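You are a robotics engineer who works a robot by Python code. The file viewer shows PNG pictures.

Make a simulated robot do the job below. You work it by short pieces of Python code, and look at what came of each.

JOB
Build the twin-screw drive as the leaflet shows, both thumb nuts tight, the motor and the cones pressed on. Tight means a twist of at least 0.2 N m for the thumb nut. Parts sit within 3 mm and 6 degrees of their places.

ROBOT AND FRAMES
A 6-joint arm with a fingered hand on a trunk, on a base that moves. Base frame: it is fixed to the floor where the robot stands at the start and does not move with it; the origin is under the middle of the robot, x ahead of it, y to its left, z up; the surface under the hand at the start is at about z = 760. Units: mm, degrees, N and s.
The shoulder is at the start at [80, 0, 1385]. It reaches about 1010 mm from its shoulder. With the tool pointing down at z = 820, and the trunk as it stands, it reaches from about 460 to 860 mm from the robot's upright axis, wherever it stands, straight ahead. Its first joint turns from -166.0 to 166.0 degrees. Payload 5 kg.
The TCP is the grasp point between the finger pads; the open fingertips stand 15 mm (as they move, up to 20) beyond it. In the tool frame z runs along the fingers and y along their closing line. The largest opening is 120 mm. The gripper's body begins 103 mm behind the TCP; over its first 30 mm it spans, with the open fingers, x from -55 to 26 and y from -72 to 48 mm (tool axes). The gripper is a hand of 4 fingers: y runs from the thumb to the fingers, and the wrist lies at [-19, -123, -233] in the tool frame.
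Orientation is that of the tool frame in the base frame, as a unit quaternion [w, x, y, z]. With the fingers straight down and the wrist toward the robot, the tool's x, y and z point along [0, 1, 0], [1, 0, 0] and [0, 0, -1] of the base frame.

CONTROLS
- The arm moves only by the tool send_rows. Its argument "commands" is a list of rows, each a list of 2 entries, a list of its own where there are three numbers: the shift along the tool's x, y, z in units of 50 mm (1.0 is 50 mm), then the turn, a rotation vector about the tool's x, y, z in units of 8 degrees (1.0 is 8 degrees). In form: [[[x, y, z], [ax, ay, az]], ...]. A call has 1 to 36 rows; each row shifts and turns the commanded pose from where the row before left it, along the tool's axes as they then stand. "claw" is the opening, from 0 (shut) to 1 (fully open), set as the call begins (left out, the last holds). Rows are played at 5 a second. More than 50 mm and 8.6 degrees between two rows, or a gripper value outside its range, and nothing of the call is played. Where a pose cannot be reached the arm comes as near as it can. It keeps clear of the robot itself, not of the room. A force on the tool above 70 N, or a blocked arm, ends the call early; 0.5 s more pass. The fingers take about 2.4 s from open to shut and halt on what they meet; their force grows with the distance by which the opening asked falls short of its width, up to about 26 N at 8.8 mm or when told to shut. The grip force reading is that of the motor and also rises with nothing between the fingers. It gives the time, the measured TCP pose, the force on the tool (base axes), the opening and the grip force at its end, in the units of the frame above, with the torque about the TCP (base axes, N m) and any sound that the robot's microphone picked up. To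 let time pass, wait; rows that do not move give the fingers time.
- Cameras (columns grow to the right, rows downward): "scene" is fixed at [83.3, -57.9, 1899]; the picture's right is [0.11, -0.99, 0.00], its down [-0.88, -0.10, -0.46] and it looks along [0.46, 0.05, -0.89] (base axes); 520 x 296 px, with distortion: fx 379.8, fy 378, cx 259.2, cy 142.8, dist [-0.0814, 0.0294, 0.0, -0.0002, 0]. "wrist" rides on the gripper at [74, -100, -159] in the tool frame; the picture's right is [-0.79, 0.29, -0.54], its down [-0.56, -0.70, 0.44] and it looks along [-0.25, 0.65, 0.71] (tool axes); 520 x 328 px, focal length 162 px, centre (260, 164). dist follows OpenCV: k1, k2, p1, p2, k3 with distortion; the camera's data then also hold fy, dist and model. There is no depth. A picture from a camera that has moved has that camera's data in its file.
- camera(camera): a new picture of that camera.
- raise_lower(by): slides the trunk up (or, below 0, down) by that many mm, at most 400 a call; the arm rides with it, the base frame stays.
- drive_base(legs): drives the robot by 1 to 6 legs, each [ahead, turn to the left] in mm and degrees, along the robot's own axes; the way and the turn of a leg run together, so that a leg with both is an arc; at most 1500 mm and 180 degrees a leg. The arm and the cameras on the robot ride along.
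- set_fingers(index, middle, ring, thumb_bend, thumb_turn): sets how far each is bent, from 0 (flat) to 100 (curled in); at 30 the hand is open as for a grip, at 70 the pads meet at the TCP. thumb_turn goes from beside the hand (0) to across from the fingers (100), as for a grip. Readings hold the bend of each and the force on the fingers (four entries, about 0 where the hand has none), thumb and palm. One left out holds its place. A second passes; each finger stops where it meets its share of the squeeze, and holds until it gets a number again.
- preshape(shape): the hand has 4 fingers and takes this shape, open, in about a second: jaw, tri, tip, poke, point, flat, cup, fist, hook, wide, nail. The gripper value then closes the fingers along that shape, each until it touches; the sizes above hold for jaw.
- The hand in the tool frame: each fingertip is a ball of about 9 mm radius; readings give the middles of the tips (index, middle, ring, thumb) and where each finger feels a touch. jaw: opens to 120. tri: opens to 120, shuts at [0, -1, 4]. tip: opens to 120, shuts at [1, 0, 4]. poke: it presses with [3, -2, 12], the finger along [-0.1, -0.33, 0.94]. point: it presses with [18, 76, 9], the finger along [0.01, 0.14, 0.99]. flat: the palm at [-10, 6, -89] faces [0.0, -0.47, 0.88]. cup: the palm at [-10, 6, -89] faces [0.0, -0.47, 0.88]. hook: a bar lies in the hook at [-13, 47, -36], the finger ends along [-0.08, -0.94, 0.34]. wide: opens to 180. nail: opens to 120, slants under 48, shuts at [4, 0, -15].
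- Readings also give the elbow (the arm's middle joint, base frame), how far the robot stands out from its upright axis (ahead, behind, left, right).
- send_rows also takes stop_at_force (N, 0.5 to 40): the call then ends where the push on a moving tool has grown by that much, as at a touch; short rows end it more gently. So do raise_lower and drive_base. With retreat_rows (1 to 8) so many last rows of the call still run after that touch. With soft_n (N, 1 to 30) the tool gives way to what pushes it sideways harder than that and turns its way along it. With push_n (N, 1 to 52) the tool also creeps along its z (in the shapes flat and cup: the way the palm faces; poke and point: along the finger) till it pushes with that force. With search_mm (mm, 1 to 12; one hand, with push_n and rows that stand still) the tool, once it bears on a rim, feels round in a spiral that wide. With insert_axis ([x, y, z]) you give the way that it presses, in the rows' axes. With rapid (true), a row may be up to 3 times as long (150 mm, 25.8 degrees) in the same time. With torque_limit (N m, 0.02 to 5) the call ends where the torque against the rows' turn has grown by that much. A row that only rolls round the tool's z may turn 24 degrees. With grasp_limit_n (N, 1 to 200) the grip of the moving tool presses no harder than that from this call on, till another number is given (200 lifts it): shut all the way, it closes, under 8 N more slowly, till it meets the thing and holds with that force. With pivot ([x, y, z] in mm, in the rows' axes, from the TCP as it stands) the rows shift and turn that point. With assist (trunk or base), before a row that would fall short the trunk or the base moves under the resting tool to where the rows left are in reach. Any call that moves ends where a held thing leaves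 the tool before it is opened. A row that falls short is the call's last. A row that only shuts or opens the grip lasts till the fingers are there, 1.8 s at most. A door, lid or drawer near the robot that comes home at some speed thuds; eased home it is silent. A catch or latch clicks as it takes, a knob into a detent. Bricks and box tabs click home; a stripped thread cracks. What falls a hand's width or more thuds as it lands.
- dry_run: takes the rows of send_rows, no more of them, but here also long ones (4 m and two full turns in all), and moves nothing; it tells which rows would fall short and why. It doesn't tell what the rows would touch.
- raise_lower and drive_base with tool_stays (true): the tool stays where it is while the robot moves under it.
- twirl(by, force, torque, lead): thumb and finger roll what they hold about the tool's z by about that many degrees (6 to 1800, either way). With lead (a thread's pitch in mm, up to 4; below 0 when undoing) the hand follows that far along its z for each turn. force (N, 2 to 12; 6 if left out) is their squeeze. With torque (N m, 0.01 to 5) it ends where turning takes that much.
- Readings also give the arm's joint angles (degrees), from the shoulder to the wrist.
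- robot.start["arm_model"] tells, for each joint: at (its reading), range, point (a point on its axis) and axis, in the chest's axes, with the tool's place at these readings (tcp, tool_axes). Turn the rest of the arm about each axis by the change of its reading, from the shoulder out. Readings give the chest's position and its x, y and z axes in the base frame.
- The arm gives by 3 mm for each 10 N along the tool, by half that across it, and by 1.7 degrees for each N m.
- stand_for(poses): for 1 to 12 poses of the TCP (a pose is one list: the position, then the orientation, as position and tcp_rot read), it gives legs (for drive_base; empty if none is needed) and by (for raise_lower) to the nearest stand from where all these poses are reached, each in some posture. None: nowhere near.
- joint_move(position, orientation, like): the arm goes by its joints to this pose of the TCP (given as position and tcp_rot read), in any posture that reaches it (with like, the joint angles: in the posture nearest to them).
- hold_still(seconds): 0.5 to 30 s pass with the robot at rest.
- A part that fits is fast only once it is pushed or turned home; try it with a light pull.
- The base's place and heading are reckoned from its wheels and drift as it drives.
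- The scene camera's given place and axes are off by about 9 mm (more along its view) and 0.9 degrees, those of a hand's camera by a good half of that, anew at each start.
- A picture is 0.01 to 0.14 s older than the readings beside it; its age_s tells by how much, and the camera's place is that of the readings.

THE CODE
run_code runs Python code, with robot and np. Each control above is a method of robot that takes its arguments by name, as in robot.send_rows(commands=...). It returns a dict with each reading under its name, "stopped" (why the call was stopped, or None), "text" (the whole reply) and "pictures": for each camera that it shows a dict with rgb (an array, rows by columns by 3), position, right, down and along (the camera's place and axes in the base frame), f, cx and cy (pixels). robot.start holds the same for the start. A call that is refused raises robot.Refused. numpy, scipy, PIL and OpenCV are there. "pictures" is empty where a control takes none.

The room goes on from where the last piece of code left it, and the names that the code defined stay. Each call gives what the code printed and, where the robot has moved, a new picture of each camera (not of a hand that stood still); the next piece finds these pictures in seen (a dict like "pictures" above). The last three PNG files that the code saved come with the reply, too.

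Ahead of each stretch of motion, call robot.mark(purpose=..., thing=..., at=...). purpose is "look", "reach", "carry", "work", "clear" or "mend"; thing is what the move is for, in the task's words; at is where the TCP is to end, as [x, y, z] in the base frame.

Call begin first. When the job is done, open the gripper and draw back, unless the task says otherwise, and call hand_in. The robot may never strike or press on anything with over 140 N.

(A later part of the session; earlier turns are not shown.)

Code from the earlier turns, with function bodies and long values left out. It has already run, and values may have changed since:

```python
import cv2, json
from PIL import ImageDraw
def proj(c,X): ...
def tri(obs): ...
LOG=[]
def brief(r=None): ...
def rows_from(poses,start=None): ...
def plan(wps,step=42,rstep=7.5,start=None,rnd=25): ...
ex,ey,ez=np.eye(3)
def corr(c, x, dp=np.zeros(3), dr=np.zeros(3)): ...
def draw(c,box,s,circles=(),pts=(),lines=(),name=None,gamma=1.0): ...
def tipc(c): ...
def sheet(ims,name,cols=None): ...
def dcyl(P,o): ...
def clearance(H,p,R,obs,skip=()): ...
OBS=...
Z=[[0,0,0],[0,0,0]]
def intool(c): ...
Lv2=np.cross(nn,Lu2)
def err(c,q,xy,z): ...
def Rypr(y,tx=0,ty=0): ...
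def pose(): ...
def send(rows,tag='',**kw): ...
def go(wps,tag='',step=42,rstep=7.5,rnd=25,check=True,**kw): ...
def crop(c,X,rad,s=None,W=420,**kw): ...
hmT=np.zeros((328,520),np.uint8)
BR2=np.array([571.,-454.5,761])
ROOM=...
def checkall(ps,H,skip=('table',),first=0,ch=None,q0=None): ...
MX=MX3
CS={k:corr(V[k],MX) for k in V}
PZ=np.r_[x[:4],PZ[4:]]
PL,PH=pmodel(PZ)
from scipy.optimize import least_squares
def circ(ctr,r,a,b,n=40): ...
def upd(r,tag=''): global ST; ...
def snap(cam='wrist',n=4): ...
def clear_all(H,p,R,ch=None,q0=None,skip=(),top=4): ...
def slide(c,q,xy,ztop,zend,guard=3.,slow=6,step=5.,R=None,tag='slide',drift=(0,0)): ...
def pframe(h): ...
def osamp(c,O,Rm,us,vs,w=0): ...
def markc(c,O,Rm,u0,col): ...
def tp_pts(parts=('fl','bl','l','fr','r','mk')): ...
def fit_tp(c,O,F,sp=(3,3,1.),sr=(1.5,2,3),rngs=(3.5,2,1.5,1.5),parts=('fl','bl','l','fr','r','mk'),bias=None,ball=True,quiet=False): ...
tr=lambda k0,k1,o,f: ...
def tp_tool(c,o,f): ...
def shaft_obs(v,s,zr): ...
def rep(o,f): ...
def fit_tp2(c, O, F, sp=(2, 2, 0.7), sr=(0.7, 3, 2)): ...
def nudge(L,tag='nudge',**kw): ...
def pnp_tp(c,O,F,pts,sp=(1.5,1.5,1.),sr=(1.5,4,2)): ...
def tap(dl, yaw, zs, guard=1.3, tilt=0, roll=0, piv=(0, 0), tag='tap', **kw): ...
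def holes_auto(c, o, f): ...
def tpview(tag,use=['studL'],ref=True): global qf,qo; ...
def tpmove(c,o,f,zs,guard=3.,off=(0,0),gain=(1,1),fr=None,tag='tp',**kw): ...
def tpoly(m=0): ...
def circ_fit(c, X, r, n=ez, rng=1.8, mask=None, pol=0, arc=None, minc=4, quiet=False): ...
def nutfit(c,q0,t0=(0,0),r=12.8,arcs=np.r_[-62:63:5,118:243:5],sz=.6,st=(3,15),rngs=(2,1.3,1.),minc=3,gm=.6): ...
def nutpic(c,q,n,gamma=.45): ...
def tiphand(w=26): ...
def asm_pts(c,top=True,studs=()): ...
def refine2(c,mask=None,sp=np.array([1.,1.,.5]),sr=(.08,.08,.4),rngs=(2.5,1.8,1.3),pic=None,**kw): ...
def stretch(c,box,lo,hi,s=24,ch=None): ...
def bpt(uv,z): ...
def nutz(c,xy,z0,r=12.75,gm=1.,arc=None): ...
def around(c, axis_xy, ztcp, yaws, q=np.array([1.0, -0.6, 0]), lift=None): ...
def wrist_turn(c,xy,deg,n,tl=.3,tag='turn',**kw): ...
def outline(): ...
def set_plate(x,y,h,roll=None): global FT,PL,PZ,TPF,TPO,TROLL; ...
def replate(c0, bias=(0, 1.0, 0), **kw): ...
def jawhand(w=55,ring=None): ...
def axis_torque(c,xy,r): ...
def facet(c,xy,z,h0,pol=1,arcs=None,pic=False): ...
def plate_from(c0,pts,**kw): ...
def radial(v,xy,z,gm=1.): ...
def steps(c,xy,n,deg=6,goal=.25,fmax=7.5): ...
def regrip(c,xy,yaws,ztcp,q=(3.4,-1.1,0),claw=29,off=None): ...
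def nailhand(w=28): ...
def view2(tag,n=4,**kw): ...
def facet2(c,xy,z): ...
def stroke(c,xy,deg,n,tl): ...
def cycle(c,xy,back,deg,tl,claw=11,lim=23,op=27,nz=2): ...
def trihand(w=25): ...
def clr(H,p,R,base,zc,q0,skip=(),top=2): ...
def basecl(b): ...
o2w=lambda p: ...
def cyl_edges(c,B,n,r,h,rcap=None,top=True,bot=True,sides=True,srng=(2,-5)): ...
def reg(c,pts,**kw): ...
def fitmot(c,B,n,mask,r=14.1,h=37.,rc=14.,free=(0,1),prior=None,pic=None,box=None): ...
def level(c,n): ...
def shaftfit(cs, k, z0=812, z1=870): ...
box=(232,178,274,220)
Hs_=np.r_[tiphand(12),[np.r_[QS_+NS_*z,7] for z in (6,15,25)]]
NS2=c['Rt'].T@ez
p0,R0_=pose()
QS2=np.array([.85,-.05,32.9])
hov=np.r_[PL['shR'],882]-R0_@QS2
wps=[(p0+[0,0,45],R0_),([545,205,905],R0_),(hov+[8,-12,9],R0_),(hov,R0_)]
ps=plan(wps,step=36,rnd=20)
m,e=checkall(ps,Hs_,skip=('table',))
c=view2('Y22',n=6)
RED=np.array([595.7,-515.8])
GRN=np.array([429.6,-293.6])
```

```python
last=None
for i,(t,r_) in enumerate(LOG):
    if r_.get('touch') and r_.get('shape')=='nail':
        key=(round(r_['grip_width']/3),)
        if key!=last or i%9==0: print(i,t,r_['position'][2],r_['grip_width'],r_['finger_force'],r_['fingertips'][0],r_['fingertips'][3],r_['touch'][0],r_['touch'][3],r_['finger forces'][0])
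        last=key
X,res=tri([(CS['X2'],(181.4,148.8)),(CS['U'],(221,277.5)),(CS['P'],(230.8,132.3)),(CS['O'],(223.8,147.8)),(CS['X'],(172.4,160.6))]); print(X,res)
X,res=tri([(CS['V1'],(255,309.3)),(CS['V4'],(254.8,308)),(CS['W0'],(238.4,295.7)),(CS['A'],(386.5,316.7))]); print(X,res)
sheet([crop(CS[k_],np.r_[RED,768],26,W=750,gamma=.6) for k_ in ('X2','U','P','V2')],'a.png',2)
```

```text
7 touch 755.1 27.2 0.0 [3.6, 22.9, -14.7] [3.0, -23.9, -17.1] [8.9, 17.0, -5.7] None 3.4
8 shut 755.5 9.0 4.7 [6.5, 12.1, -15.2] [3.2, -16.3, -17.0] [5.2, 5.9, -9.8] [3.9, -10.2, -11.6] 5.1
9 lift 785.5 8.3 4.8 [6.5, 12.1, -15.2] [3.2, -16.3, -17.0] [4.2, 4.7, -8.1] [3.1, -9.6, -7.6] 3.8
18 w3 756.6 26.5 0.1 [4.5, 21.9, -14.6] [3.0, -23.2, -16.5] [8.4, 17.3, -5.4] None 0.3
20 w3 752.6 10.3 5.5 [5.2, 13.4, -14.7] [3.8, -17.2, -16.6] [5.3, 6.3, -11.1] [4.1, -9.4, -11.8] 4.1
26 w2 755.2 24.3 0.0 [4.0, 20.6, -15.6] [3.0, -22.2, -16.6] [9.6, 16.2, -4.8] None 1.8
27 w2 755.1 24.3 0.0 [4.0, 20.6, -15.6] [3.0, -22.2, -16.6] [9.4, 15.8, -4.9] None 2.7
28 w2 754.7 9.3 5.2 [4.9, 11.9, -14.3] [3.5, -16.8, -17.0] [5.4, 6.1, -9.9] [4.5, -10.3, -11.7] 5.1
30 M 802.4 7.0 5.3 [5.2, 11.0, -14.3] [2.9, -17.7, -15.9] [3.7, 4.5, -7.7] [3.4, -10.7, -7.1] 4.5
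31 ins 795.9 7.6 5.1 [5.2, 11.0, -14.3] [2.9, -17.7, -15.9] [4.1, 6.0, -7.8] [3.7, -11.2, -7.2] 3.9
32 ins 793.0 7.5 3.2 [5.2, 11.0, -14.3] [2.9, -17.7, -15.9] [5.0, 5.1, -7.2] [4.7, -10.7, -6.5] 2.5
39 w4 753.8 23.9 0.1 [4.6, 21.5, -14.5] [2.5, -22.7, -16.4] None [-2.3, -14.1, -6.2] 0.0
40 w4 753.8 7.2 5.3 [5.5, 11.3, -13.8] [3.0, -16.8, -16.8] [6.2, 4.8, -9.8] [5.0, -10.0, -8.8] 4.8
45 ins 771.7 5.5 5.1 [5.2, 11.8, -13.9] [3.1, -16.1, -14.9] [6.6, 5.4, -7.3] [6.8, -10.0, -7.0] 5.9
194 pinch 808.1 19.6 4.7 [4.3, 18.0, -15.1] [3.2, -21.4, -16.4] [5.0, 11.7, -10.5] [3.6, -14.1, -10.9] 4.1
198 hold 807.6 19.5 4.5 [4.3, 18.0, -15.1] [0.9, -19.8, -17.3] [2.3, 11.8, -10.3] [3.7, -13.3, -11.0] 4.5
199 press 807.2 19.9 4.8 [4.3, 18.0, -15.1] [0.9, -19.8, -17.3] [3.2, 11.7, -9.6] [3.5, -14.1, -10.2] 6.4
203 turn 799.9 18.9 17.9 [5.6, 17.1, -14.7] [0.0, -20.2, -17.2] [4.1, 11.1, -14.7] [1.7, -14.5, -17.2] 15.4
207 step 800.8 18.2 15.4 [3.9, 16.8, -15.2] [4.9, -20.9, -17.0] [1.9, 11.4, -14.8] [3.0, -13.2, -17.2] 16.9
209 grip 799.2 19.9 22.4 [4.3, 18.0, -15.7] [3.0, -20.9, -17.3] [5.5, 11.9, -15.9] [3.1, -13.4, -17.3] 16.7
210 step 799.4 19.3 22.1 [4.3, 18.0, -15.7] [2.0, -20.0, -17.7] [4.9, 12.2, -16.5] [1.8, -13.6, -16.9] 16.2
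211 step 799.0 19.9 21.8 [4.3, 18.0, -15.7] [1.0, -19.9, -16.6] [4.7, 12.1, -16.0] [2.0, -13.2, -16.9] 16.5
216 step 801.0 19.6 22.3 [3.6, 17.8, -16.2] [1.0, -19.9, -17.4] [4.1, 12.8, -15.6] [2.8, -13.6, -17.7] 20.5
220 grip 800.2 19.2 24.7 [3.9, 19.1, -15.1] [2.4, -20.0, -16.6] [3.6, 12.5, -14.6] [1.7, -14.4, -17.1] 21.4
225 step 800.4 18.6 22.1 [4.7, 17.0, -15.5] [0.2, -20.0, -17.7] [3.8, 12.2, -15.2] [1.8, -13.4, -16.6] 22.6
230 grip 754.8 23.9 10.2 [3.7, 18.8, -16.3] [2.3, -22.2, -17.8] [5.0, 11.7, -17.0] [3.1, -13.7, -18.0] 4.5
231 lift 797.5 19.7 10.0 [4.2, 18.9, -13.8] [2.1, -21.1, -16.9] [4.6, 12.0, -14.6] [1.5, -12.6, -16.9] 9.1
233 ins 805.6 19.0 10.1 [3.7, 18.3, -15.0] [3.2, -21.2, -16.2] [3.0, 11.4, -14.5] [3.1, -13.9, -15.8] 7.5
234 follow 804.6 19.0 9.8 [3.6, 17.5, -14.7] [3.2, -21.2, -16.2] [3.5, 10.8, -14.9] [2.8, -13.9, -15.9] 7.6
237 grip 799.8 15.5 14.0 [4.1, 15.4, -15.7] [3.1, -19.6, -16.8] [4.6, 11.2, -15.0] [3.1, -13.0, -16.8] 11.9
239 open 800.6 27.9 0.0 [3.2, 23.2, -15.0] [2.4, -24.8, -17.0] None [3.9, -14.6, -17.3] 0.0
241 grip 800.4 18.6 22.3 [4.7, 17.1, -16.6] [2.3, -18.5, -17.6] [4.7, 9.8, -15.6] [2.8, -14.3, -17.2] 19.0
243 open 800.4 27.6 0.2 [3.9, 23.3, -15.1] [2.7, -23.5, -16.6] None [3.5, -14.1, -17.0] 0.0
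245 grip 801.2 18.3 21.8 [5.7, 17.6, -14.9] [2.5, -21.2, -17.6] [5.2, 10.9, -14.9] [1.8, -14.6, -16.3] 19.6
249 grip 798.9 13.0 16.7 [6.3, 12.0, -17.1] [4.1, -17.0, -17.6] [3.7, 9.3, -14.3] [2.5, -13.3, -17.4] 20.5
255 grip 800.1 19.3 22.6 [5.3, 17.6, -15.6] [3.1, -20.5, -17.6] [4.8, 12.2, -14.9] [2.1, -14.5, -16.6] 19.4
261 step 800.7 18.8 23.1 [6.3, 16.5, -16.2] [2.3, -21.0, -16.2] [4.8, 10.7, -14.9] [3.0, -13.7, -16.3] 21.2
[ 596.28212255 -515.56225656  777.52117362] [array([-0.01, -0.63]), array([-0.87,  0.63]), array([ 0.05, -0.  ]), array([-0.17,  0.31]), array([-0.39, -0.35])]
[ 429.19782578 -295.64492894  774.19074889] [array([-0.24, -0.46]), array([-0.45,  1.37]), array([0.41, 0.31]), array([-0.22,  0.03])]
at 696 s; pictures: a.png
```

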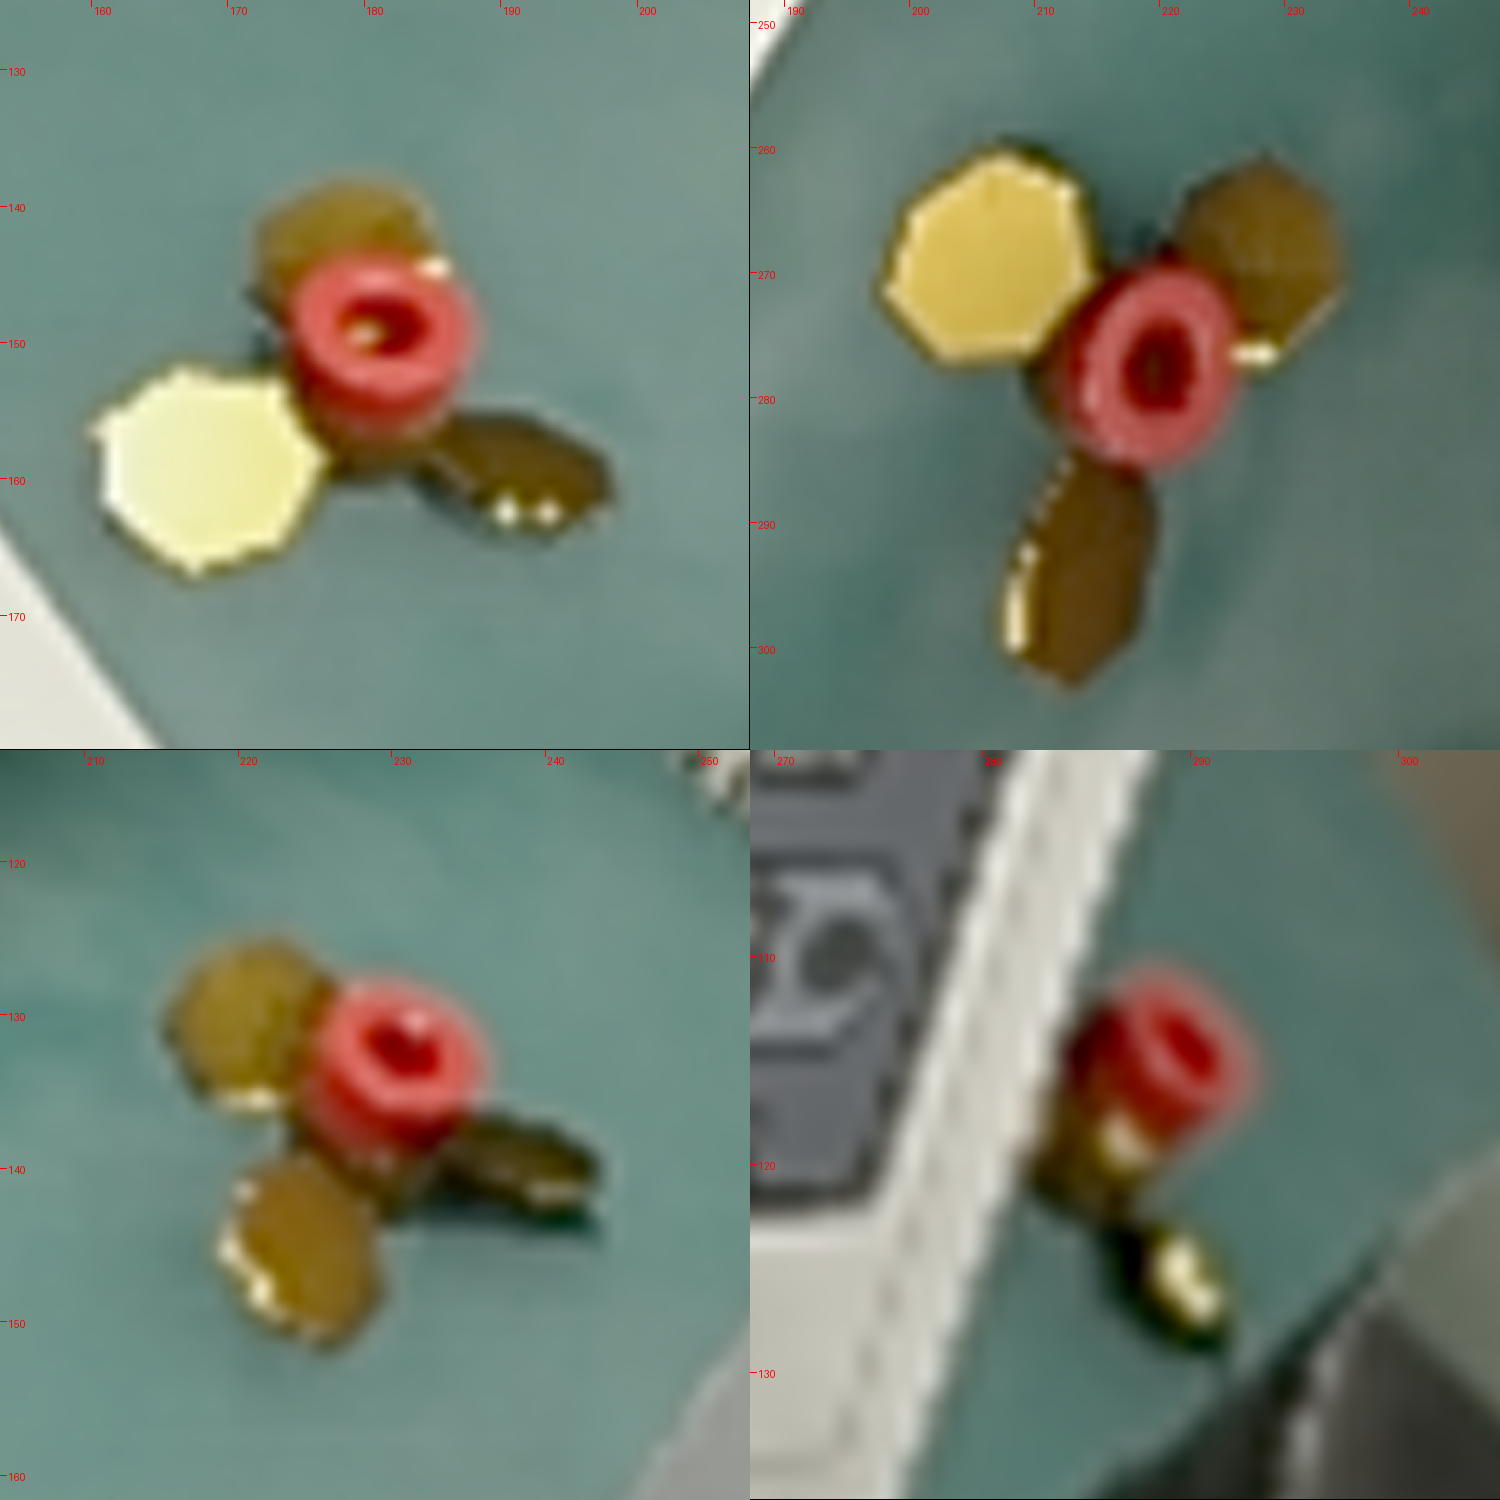

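```python
def blades(P,ph,rc,a,b,pit,zc,Rm=np.eye(3)):
    out=[]; t=np.radians(np.arange(8)*45.)
    for i in range(3):
        e=np.array([np.cos(np.radians(ph+120*i)),np.sin(np.radians(ph+120*i)),0]); tt=np.cross(ez,e)*np.cos(np.radians(pit))+ez*np.sin(np.radians(pit))
        out.append(np.array(P)+(rc*e+zc*ez+np.outer(a*np.cos(t),e)+np.outer(b*np.sin(t),tt))@Rm.T)
    return out
def propmask(cc,P,ph,g,bx,S=4,Rm=np.eye(3),du=(0,0)):
    rh,H,rc,a,b,pit,zc=g; m=np.zeros((int((bx[3]-bx[1])*S),int((bx[2]-bx[0])*S)),np.uint8); m2=m.copy()
    def fill(m,X): cv2.fillConvexPoly(m,cv2.convexHull(np.round(((proj(cc,X)+du-bx[:2])*S-.5)*16).astype(np.int32)),255,cv2.LINE_AA,4)
    nn=Rm[:,2]; 
    for B in blades(P,ph,rc,a,b,pit,zc,Rm): fill(m,np.r_[B+.5*nn,B-.5*nn])
    fill(m,np.r_[circ(np.array(P),rh,Rm[:,0],Rm[:,1]),circ(np.array(P)+H*nn,rh,Rm[:,0],Rm[:,1])])
    return cv2.GaussianBlur(cv2.resize(m.astype(np.float32)/255,None,fx=1/S,fy=1/S,interpolation=cv2.INTER_AREA),(0,0),.6)
def obsmask(cc,bx):
    g=np.asarray(cc['rgb'],float)[bx[1]:bx[3],bx[0]:bx[2]]; v=(g[...,0]-g[...,2])/(g.sum(2)/3+25); bg=np.median(v)
    return np.clip((v-bg-.08)/.5,0,1)
VS=[]
for k_ in ('X2','U','P','O'):
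    u=proj(CS[k_],np.r_[RED,767]); bx=np.r_[u-27,u+27].round().astype(int); VS.append((CS[k_],bx,obsmask(CS[k_],bx)))
def f(x):
    return np.r_[np.concatenate([(propmask(cc,np.r_[x[:2],760],x[2],x[3:10],bx,du=x[10+2*i:12+2*i])-m).ravel() for i,(cc,bx,m) in enumerate(VS)]),x[10:]/1.]
bestf=None
for pit in (30,-30):
    for ph in (60,85):
        x0=np.r_[596,-515.6,ph,8,17.5,17,10,9,pit,5,np.zeros(8)]; st=np.r_[.3,.3,1.5,.2,.4,.3,.3,.3,2,.4,np.full(8,.2)]
        s_=least_squares(f,x0,lambda x:np.stack([(f(x+e)-f(x-e))/(2*e.sum()) for e in np.diag(st)],1),max_nfev=20,loss='soft_l1',f_scale=.3); print(round(s_.cost,1),s_.x.round(1))
        if bestf is None or s_.cost<bestf.cost: bestf=s_
x=bestf.x; GP=x[3:10].copy(); PHR=x[2]; RED=x[:2].copy()
sheet([crop(cc,np.r_[RED,768],26,W=600,gamma=.6,lines=[np.r_[B,B[:1]] for B in blades(np.r_[RED,760],PHR,*GP[2:])],circles=[(np.r_[RED,760+GP[1]],GP[0]),(np.r_[RED,760],GP[0])]) for cc,_,_ in VS],'a.png',2)
```

```text
46.6 [ 596.9 -516.1   52.6    7.5   17.4   14.6    9.7    9.4  -26.1    2.6
    0.8    0.1    0.3    0.    -0.1   -0.6    0.1   -0.5]
46.6 [ 596.7 -516.    52.6    7.5   17.7   14.6    9.7    9.3  -26.     2.9
    0.6    0.1    0.4   -0.2   -0.1   -0.5    0.1   -0.5]
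46.6 [ 596.7 -516.1   52.6    7.5   17.6   14.6    9.7    9.4  -26.1    2.8
    0.6    0.1    0.2   -0.2   -0.1   -0.6    0.1   -0.5]
46.6 [ 597.  -516.    52.6    7.5   17.4   14.7    9.7    9.4  -26.1    2.7
    0.8    0.1    0.3    0.1   -0.1   -0.5    0.1   -0.5]
at 696 s; pictures: a.png
```

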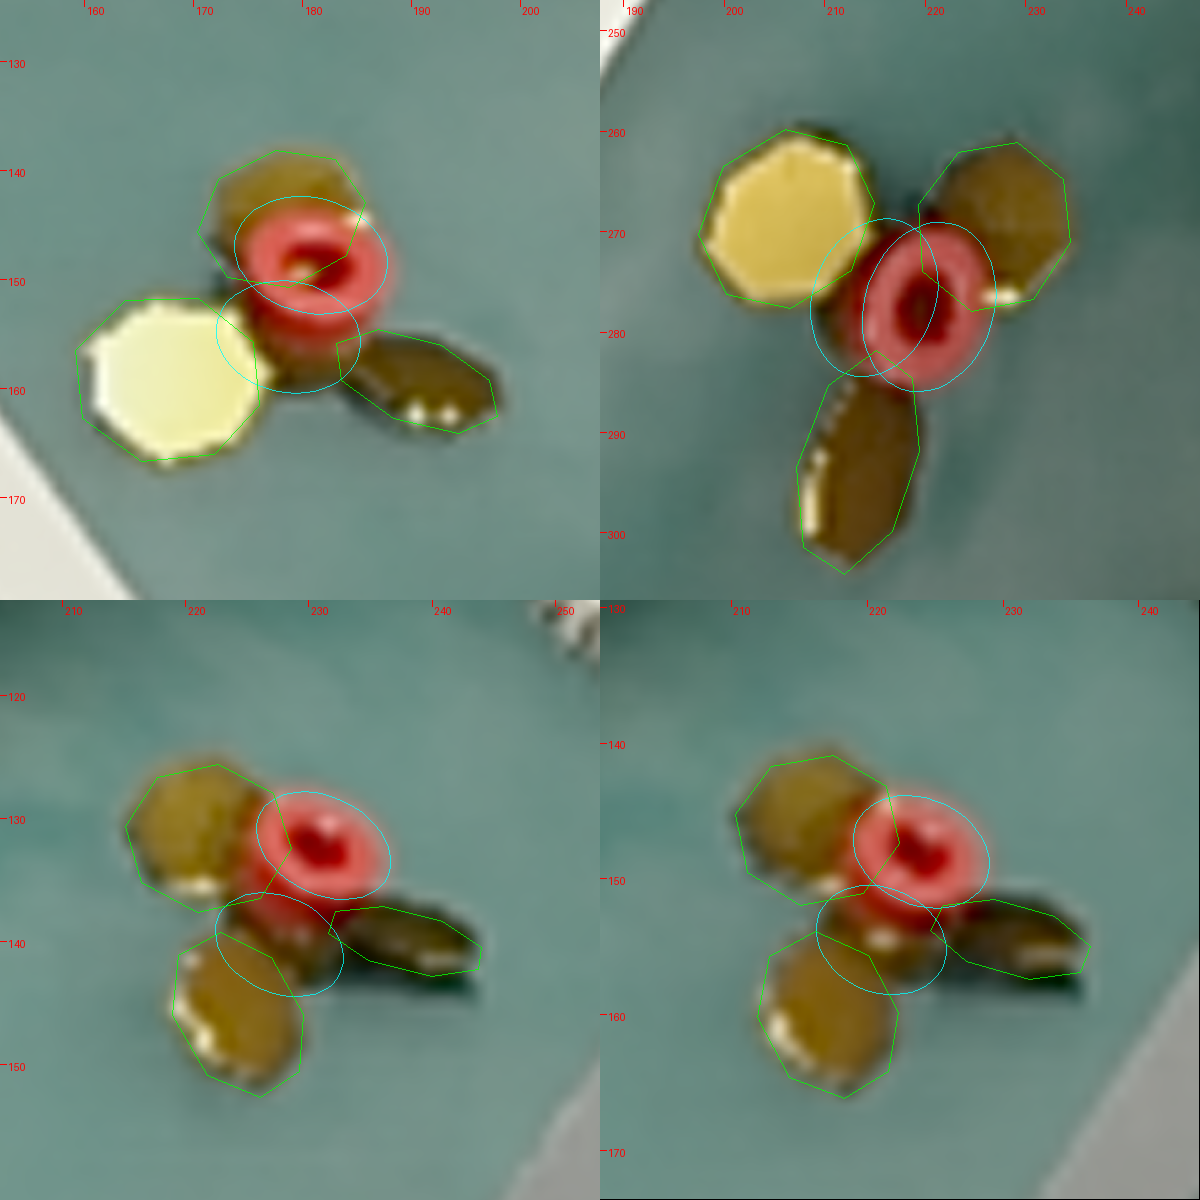

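```python
OBS['slR']=(*PL['shR'],6.7,846); PN_=np.array([3.5,-1,-5.5])
RED=np.array([596.3,-515.7]); CO1=np.array([469.8,-207.5]); CO2=np.array([554.,-325.])
def scanN(X,w,skip,q0,yaws,leans=((0,0),)):
    for tx,ty in leans:
      for yaw in yaws:
        R=Rypr(yaw,tx,ty); cl,q,e=clear_all(nailhand(w),X-R@PN_,R,q0=q0,skip=skip,top=3); print('  ',yaw,tx,ty,cl,q.round()[[0,3,5,6]],round(e,1))
print('red'); scanN(np.r_[RED,769],26,('red','table'),[15,20,0,90,0,-75,0],(-90,-75,-67,-60,-50,-40,-30,-20,-7,5,20))
print('green'); scanN(np.r_[GRN,769],26,('ghub','gb1','gb2','gb3','table'),[13,-18,0,130,0,-78,0],(-75,-60,-45,-30,-15,0,15))
print('cone1'); scanN(np.r_[CO1,761],26,('cone1','cone1t','table'),[0,-18,0,130,0,-78,0],(-75,-60,-45,-30,-15,0,15,30,45))
print('cone2'); scanN(np.r_[CO2,761],26,('cone2','table'),[0,0,0,117,0,-78,0],(-105,-90,-75,-60,-45,-30,-15,0,15))
print('shL'); scanN(np.r_[PL['shL'],855],26,('sh1','slL','table'),[-75,10,0,110,0,-80,0],(0,20,40,60,80,100))
print('shR'); scanN(np.r_[PL['shR'],855],26,('sh2','slR','table'),[-75,10,0,110,0,-80,0],(0,20,40,60,80,100))
```

```text
red
   -90 0 0 [(-16.2, 'leaf2'), (9.6, 'mast'), (13.6, 'mastfoot')] [  6.  83. -82.  52.] 0.0
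   -75 0 0 [(-0.4, 'leaf2'), (11.8, 'mast'), (17.8, 'stand2')] [  9.  87. -76.  36.] 0.0
   -67 0 0 [(4.8, 'leaf2'), (11.0, 'mast'), (19.5, 'stand2')] [ 11.  88. -73.  26.] 0.0
   -60 0 0 [(8.6, 'mast'), (9.9, 'leaf2'), (21.6, 'ant')] [ 13.  89. -72.  18.] 0.0
   -50 0 0 [(3.5, 'mast'), (17.7, 'leaf2'), (21.1, 'ant')] [ 15.  89. -70.   5.] 0.0
   -40 0 0 [(-3.7, 'mast'), (24.1, 'ant'), (25.9, 'leaf2')] [ 18.  88. -70.  -7.] 0.0
   -30 0 0 [(-12.6, 'mast'), (29.0, 'mastfoot'), (29.6, 'leaf2')] [ 20.  86. -71. -20.] 0.0
   -20 0 0 [(-20.0, 'mast'), (20.5, 'mastfoot'), (28.3, 'leaf2')] [ 22.  83. -73. -32.] 0.0
   -7 0 0 [(-7.8, 'mast'), (10.6, 'mastfoot'), (24.3, 'leaf2')] [ 24.  78. -77. -46.] 0.0
   5 0 0 [(-6.6, 'mast'), (4.1, 'mastfoot'), (20.4, 'leaf2')] [ 25.  73. -81. -59.] 0.0
   20 0 0 [(-7.3, 'mast'), (3.1, 'mastfoot'), (13.2, 'leg2b')] [ 26.  63. -87. -74.] 0.0
green
   -75 0 0 [(21.6, 'fun'), (23.6, 'fun1'), (26.3, 'fun2')] [ -7. 128. -87.  48.] 0.0
   -60 0 0 [(16.1, 'fun'), (16.9, 'fun1'), (18.6, 'tray')] [ -0. 130. -78.  29.] 0.0
   -45 0 0 [(10.6, 'tray'), (15.0, 'fun'), (15.2, 'fun1')] [  8. 131. -74.   8.] 0.0
   -30 0 0 [(5.4, 'tray'), (17.4, 'fun'), (18.9, 'fun1')] [ 15. 130. -75. -14.] 0.0
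   -15 0 0 [(3.2, 'tray'), (17.7, 'coll'), (23.1, 'fun')] [ 22. 128. -81. -34.] 0.0
   0 0 0 [(3.8, 'tray'), (13.9, 'coll'), (20.5, 'fun1')] [ 25. 124. -89. -49.] 0.0
   15 0 0 [(8.3, 'tray'), (16.2, 'coll'), (20.6, 'fun1')] [ 27. 120. -98. -62.] 0.0
cone1
   -75 0 0 [(-13.2, 'deck'), (-10.2, 'slab'), (1.0, 'boat')] [-28. 125. -97.  65.] 0.0
   -60 0 0 [(-9.0, 'slab'), (-5.5, 'deck'), (-4.9, 'cabin')] [-23. 128. -86.  50.] 0.0
   -45 0 0 [(-5.5, 'cabin'), (-4.4, 'boat'), (-2.2, 'slab')] [-17. 129. -77.  31.] 0.0
   -30 0 0 [(-5.2, 'boat'), (0.8, 'cabin'), (9.3, 'slab')] [ -8. 130. -72.   9.] 0.0
   -15 0 0 [(-3.9, 'boat'), (7.5, 'cabin'), (21.8, 'slab')] [ -0. 129. -73. -14.] 0.0
   0 0 0 [(0.0, 'boat'), (8.8, 'cabin'), (24.6, 'coll')] [  6. 127. -79. -34.] 0.0
   15 0 0 [(6.6, 'boat'), (11.3, 'cabin'), (21.5, 'slab')] [ 10. 124. -87. -50.] 0.0
   30 0 0 [(11.3, 'boat'), (13.3, 'cabin'), (15.9, 'slab')] [ 12. 120. -96. -63.] 0.0
   45 0 0 [(9.8, 'slab'), (12.0, 'boat'), (14.3, 'cabin')] [  12.  116. -105.  -74.] 0.0
cone2
   -105 0 0 [(4.7, 'box'), (16.6, 'coll'), (18.8, 'fun1')] [ -14.  101. -105.   78.] 0.0
   -90 0 0 [(-2.4, 'box'), (24.3, 'fun1'), (24.6, 'fun')] [-13. 106. -96.  65.] 0.0
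   -75 0 0 [(-0.7, 'box'), (15.2, 'coll'), (22.7, 'leaf2')] [-10. 110. -88.  50.] 0.0
   -60 0 0 [(2.6, 'coll'), (8.5, 'box'), (15.4, 'leaf2')] [ -6. 113. -80.  34.] 0.0
   -45 0 0 [(-7.5, 'coll'), (7.8, 'leaf2'), (15.5, 'stand2')] [ -1. 114. -76.  16.] 0.0
   -30 0 0 [(-8.0, 'coll'), (3.0, 'leaf2'), (13.3, 'stand2')] [  5. 114. -74.  -4.] 0.0
   -15 0 0 [(1.2, 'leaf2'), (1.7, 'coll'), (12.7, 'stand2')] [  9. 112. -77. -23.] 0.0
   0 0 0 [(2.6, 'leaf2'), (11.3, 'fun'), (13.4, 'stand2')] [ 13. 108. -82. -40.] 0.0
   15 0 0 [(7.0, 'leaf2'), (7.2, 'fun'), (11.1, 'fun1')] [ 15. 104. -89. -54.] 0.0
shL
   0 0 0 [(20.4, 'motor'), (47.3, 'sh2'), (48.5, 'studL')] [-90. 100. -98.  49.] 0.0
   20 0 0 [(26.3, 'motor'), (44.4, 'studL'), (50.6, 'tp')] [-85. 105. -91.  30.] 0.0
   40 0 0 [(23.6, 'motor'), (41.2, 'studL'), (47.3, 'sh2')] [-80. 107. -86.   9.] 0.0
   60 0 0 [(18.1, 'motor'), (33.8, 'sh2'), (39.1, 'slR')] [-75. 105. -86. -12.] 0.0
   80 0 0 [(13.9, 'motor'), (28.9, 'sh2'), (35.3, 'slR')] [-71. 100. -90. -32.] 0.0
   100 0 0 [(11.9, 'motor'), (35.8, 'sh2'), (39.6, 'studL')] [-69.  92. -96. -51.] 0.0
shR
   0 0 0 [(36.5, 'motor'), (49.1, 'studR'), (50.6, 'tp')] [ -85.  116. -101.   43.] 0.0
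   20 0 0 [(28.9, 'motor'), (45.2, 'studR'), (50.6, 'tp')] [-80. 120. -93.  24.] 0.0
   40 0 0 [(22.8, 'motor'), (42.1, 'studR'), (49.3, 'sh1')] [-74. 120. -90.   3.] 0.0
   60 0 0 [(21.2, 'motor'), (35.0, 'sh1'), (40.4, 'studR')] [-68. 118. -91. -17.] 0.0
   80 0 0 [(24.5, 'motor'), (30.1, 'sh1'), (40.0, 'studR')] [-63. 113. -97. -37.] 0.0
   100 0 0 [(31.7, 'motor'), (37.9, 'sh1'), (40.8, 'studR')] [ -61.  105. -104.  -54.] 0.0
at 696 s; pictures: none, as the robot has not moved
```

```python
H=nailhand(26); out=[]
for tx in (-8,-4,0,4,8):
    for ty in (-12,-6,0,6,12):
        for yaw in range(-110,-35,6):
            R=Rypr(yaw,tx,ty); p=np.r_[RED,769]-R@PN_; S=np.c_[H[:,:3]@R.T+p,H[:,3]]
            dl=ROOM['leaf2'](S[:,:3])-S[:,3]; dm=dcyl(S[:,:3],OBS['mast'])-S[:,3]
            oth=clearance(H,p,R,OBS,('red','table','mast'))[0]
            out.append((round(min(dl.min(),dm.min(),oth[0]),1),yaw,tx,ty,round(dl.min()),H[dl.argmin()].round().tolist(),round(dm.min()),H[dm.argmin()].round().tolist(),oth))
for o in sorted(out,reverse=True)[:10]: print(o)
print()
for o in sorted([o for o in out if o[2]==0],reverse=True)[:6]: print(o)
print()
for o in sorted([o for o in out if o[2]==0 and o[3]==0],reverse=True)[:3]: print(o)
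ims=[]
for k_ in ('V2','N','P','U'):
    cc=CS[k_]; ims.append(draw(cc,(0,0,520,328),1.5,gamma=.7,lines=[[BR2,BR2+303*Lv2],[np.r_[521.5,-536,760],np.r_[521.5,-536,911]]],circles=[((521.5,-536,911),6.5)]))
sheet(ims,'a.png',2)
```

```text
(np.float64(17.2), -50, 8, -6, 17, [3.0, -49.0, -24.0, 11.0], 18, [-40.0, -47.0, -138.0, 17.0], (27.5, 'ant'))
(np.float64(16.5), -50, 4, -6, 17, [3.0, -49.0, -24.0, 11.0], 17, [-40.0, -41.0, -134.0, 17.0], (24.3, 'ant'))
(np.float64(15.9), -50, 0, -6, 16, [3.0, -49.0, -24.0, 11.0], 17, [-40.0, -34.0, -131.0, 17.0], (20.7, 'ant'))
(np.float64(15.2), -50, -4, -6, 15, [3.0, -49.0, -24.0, 11.0], 17, [-40.0, -28.0, -127.0, 17.0], (16.8, 'ant'))
(np.float64(14.7), -44, 8, -6, 19, [12.0, -23.0, -108.0, 17.0], 15, [-40.0, -54.0, -141.0, 18.0], (27.8, 'ant'))
(np.float64(13.6), -44, 4, -6, 19, [13.0, -16.0, -106.0, 16.0], 14, [-40.0, -47.0, -138.0, 17.0], (24.6, 'ant'))
(np.float64(13.1), -44, 0, -6, 19, [13.0, -9.0, -104.0, 16.0], 13, [-40.0, -41.0, -134.0, 17.0], (21.1, 'ant'))
(np.float64(12.8), -44, -4, -6, 18, [13.0, -9.0, -104.0, 16.0], 13, [-40.0, -34.0, -131.0, 17.0], (17.2, 'ant'))
(np.float64(12.8), -56, 8, -6, 13, [3.0, -49.0, -24.0, 11.0], 21, [-40.0, -41.0, -134.0, 17.0], (28.2, 'ant'))
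(12.7, -50, -8, -6, 15, [3.0, -49.0, -24.0, 11.0], 16, [-40.0, -15.0, -120.0, 16.0], (12.7, 'ant'))

(np.float64(15.9), -50, 0, -6, 16, [3.0, -49.0, -24.0, 11.0], 17, [-40.0, -34.0, -131.0, 17.0], (20.7, 'ant'))
(np.float64(13.1), -44, 0, -6, 19, [13.0, -9.0, -104.0, 16.0], 13, [-40.0, -41.0, -134.0, 17.0], (21.1, 'ant'))
(np.float64(11.2), -56, 0, -6, 11, [3.0, -49.0, -24.0, 11.0], 20, [-40.0, -28.0, -127.0, 17.0], (21.6, 'ant'))
(np.float64(9.0), -38, 0, -12, 9, [13.0, -9.0, -104.0, 16.0], 23, [-40.0, -47.0, -138.0, 17.0], (20.6, 'ant'))
(np.float64(8.7), -38, 0, -6, 19, [13.0, -9.0, -104.0, 16.0], 9, [-40.0, -47.0, -138.0, 17.0], (22.7, 'ant'))
(np.float64(8.4), -62, 0, 0, 8, [3.0, -49.0, -24.0, 11.0], 9, [-40.0, -21.0, -124.0, 16.0], (22.0, 'mastfoot'))

(np.float64(8.4), -62, 0, 0, 8, [3.0, -49.0, -24.0, 11.0], 9, [-40.0, -21.0, -124.0, 16.0], (22.0, 'mastfoot'))
(np.float64(6.9), -56, 0, 0, 13, [3.0, -49.0, -24.0, 11.0], 7, [-40.0, -28.0, -127.0, 17.0], (21.0, 'ant'))
(np.float64(4.2), -68, 0, 0, 4, [3.0, -49.0, -24.0, 11.0], 11, [-40.0, -8.0, -116.0, 16.0], (20.0, 'mastfoot'))
at 696 s; pictures: a.png
```

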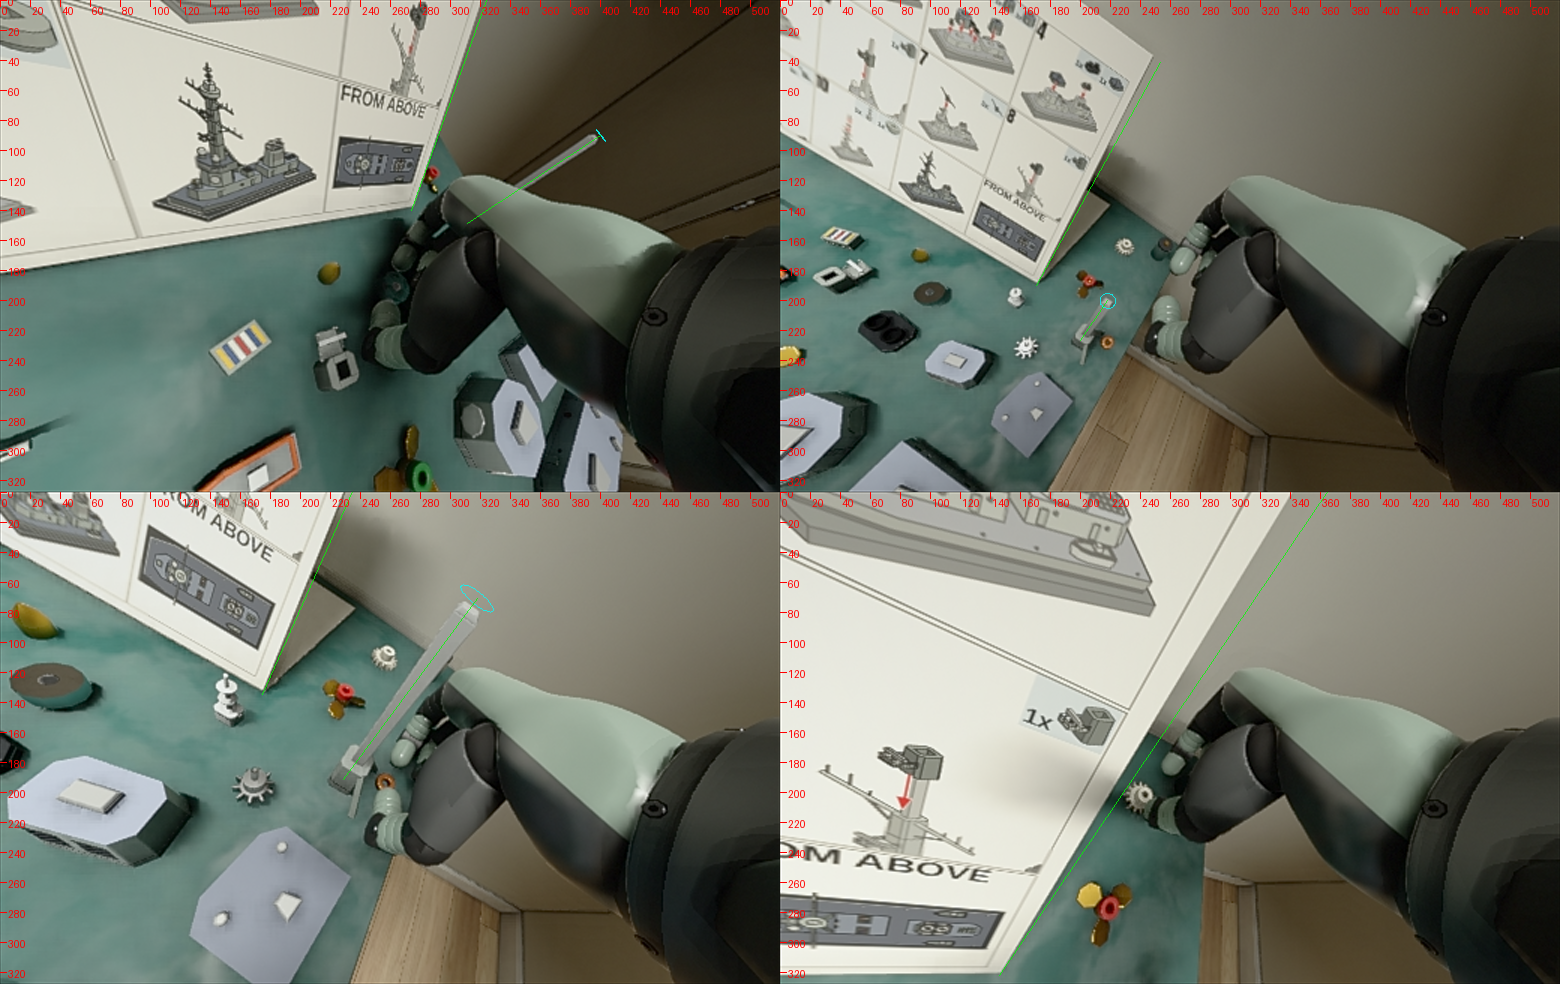

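```python
robot.mark(purpose='clear',thing='second sleeve',at=[520,235,905])
r=send([Z],'open',claw=31/120); print(r['finger forces'])
if max(r['finger forces'])>.5: r=send([Z,Z],'open2'); print(r['finger forces'])
p0,R0_=pose(); pu=np.array([535,215,905.]); Ru=Rypr(12)
wps=[(p0+[0,0,45],R0_),(pu,Ru)]; ps=plan(wps,rnd=15); m,e=checkall(ps,tiphand(31),skip=('table',)); print(clear_all(tiphand(120),pu,Ru)[0])
if m>2.5 and e<1 and max(r['finger forces'])<.5:
    r=go(wps,'up',rnd=15)
    robot.mark(purpose='reach',thing='red propeller',at=[*RED.round(0).tolist(),764])
    r=upd(robot.preshape(shape='nail'),'nail'); brief(r)
    c=view2('Y23',n=4)
    crop(c,np.r_[PZ[:2],825],90,W=900,gamma=.8,name='a.png',circles=[(np.r_[PL[k_],z],rr) for k_ in ('shL','shR') for z,rr in ((805.1,6.7),(845.6,6.7),(874.4,3))])
    RR=Rypr(-50,0,-6); hov=np.r_[RED,791]-RR@PN_
    wps=[([600,60,915],Rypr(-5)),([590,-200,925],Rypr(-28,0,-3)),([565,-390,930],Rypr(-48,0,-6)),([585,-505,920],RR),(hov+[-2,-2,70],RR),(hov,RR)]
    ps=plan(wps,rnd=25); m,e=checkall(ps,nailhand(28),skip=('table',)); print(robot.dry_run(commands=rows_from(ps))['text'])
```

```text
t 697.2 p [497.34 272.49 837.8 ] ypr [22.   0.1  0.2] F [0.9, 1.2, 0.9] M [-0.01, -0.01, 0.01] w 29.4 gf 0.2 stop None
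[0.1, 0.0, 0.0, 0.0, 0.1, 0.0]
ik 0.0 j6 103 n 5 slR:5 sh2:10 sh2:28 sh2:48 sh2:58
[(72.1, 'sh2'), (76.5, 'studR'), (82.7, 'slR'), (87.9, 'tp')]
t 698.7 p [534.07 215.85 906.  ] ypr [12.2 -0.2 -0. ] F [-0.1, 0.1, -0.2] M [-0.01, 0.0, 0.0] w 29.5 gf 0.2 stop None
t 699.6 p [533.97 215.95 905.9 ] ypr [12.2 -0.1 -0.2] F [1.1, 0.3, 0.4] M [-0.01, 0.03, -0.01] w 113.3 gf 0.0 stop None
refine2 [-0.32  0.14  0.71  0.01  0.05  0.09] 175 med px 0.2 sd [0.23 0.26 0.41]
ik 0.0 j6 107 n 23 sh2:82 sh2:116 deck:125 deck:122 deck:118 leaf2:114 leaf2:100 leaf2:95 leaf2:89 leaf2:84 leaf2:79 leaf2:76 leaf2:74 leaf2:72 leaf2:71 leaf2:66 leaf2:53 leaf2:50 mast:48 mast:33 mast:30 mast:22 red:14
every row is in reach
fingertips at the last pose, as now bent (base frame): [[651.0, -557.0, 781.0], [598.0, -507.0, 840.0], [581.0, -517.0, 853.0], [560.0, -455.0, 782.0]]
at 700 s; pictures: scene, wrist, a.png
```

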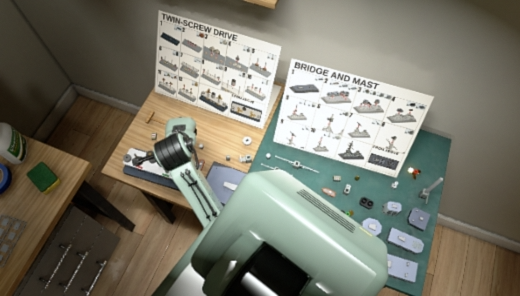

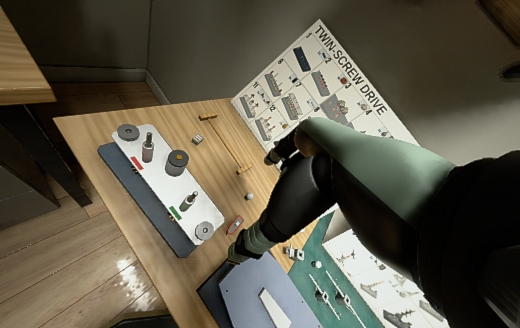

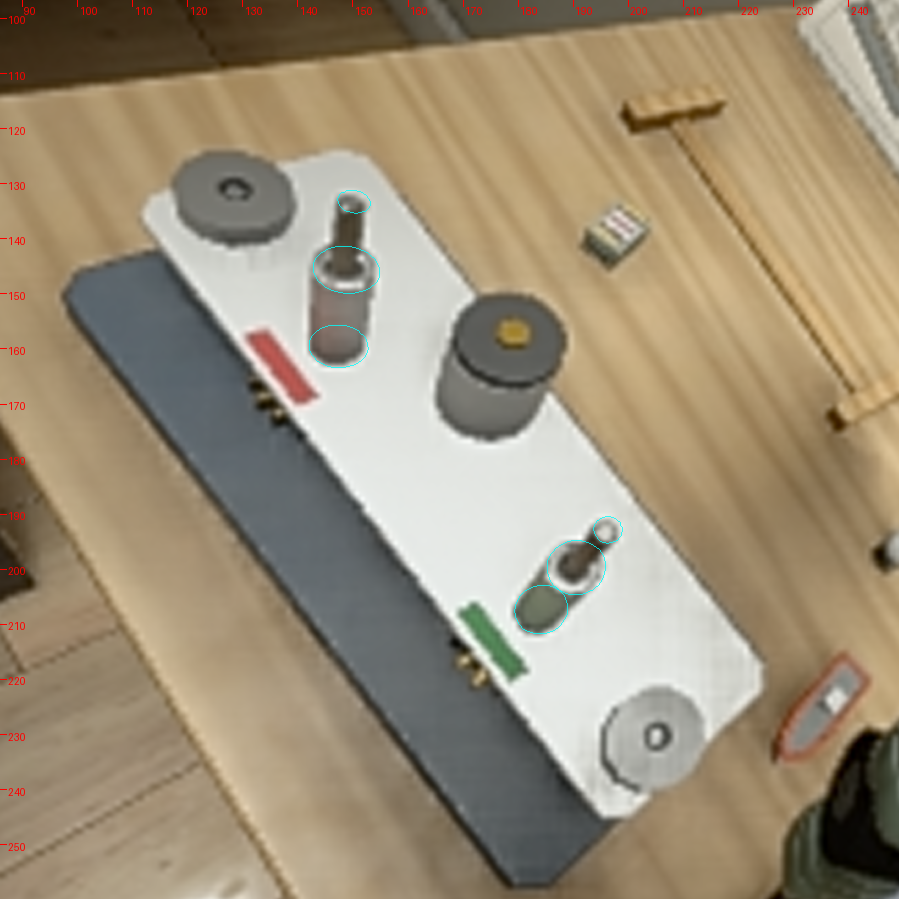

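```python
r=go(wps,'to red',rnd=25,claw=27/120,grasp_limit_n=8); print(r['fingertips'],r['joint angles'])
c=corr(snap(n=6),MX); CS['Y24']=c
def pdraw(c,P,ph,Rm=np.eye(3),g=None,rad=30,W=700,extra=(),gamma=.7):
    g=GP if g is None else g; P=np.array(P,float)
    return crop(c,P+8*Rm[:,2],rad,W=W,gamma=gamma,lines=[np.r_[B,B[:1]] for B in blades(P,ph,*g[2:],Rm)],circles=[(P+g[1]*Rm[:,2],g[0],Rm[:,2]),(P+g[1]*Rm[:,2],3.4,Rm[:,2]),(P,g[0],Rm[:,2])]+list(extra))
GP=np.array([7.5,18,14.6,9.5,9.2,-26,4.2])
sheet([crop(c,np.r_[RED,768],30,W=700,gamma=.7),pdraw(c,np.r_[RED,760],PHR,extra=tipc(c))],'a.png')
draw(c,(0,0,520,328),2.2,gamma=.7,name='b.png',lines=[[BR2,BR2+303*Lv2],[np.r_[521.5,-536,760],np.r_[521.5,-536,911]]])
```

```text
t 704.6 p [ 592.7  -518.66  782.6 ] ypr [-49.9   0.2  -5.9] F [0.0, -0.1, 0.9] M [-0.03, -0.01, -0.02] w 26.9 gf 0.1 stop None
[[4.3, 21.1, -14.4], [-12.6, -3.6, -55.0], [-33.6, -7.7, -65.0], [2.6, -23.6, -16.5]] [12.6, 18.6, 0.0, 91.4, -9.8, -73.9, 5.5]
at 705 s; pictures: scene, wrist, a.png, b.png
```

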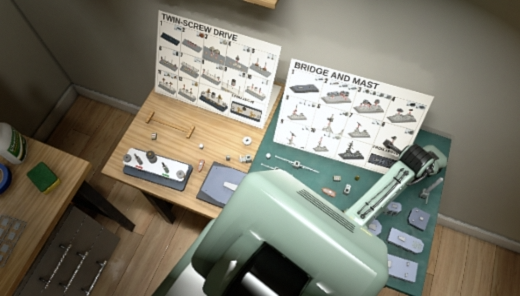

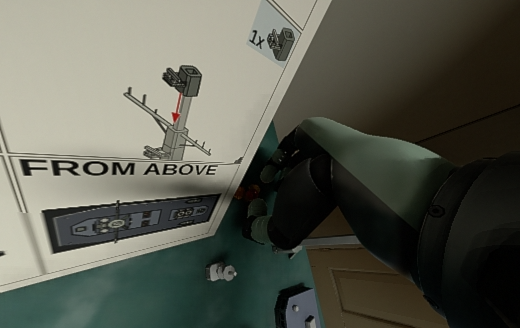

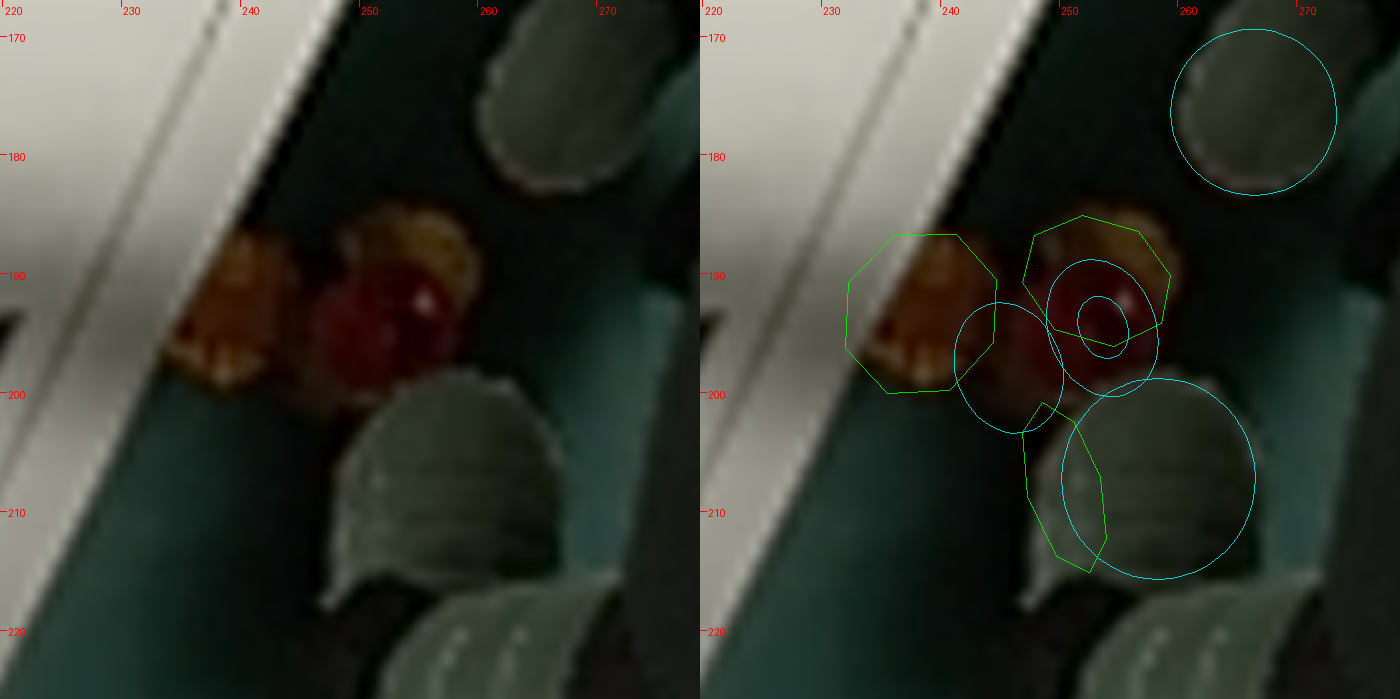

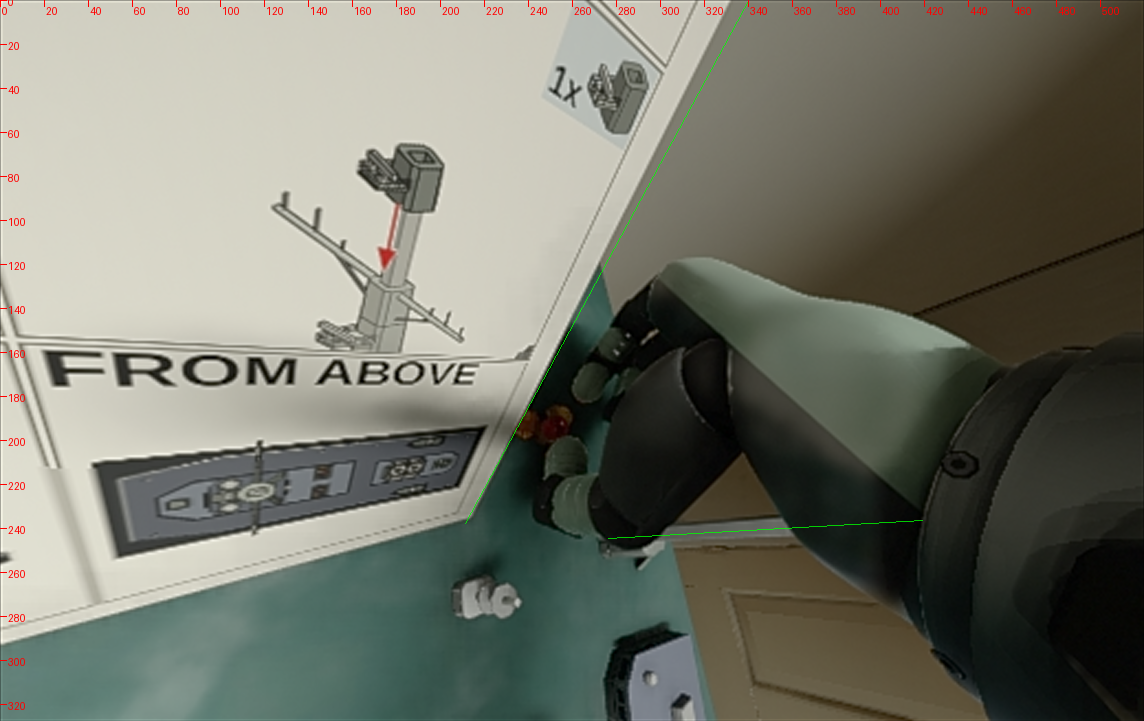

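```python
c=corr(snap(n=12),MX); CS['Y24']=c
g=np.asarray(c['rgb'],float); bx=np.array([228,178,268,210])
v=np.clip((g[...,0]-g[...,1])*8+60,0,255); v3=np.stack([v]*3,-1)
Xo=circ_fit(dict(c,rgb=v3),np.r_[RED,778],7.5,pol=-1,rng=1.5,arc=np.arange(0,360,8.)); print(Xo)
ov=lambda cc,P:draw(cc,bx,18,gamma=.8,lines=[np.r_[B,B[:1]] for B in blades(np.r_[P,760],PHR,*GP[2:])],circles=[(np.r_[P,778],7.5),(np.r_[P,778],3.4),(np.r_[P,769],7.5),(np.r_[P,760],7.5)])
st_=dict(c,rgb=np.clip(g*5,0,255))
sheet([draw(st_,bx,18,gamma=.8),ov(st_,RED+[.3,-1.]),draw(dict(c,rgb=v3),bx,18),ov(dict(c,rgb=v3),RED+[.3,-1.])],'a.png',2)
```

```text
circle [0.52 0.26] 34 0.32
[ 596.82193806 -515.43668675  778.        ]
at 705 s; pictures: a.png
```

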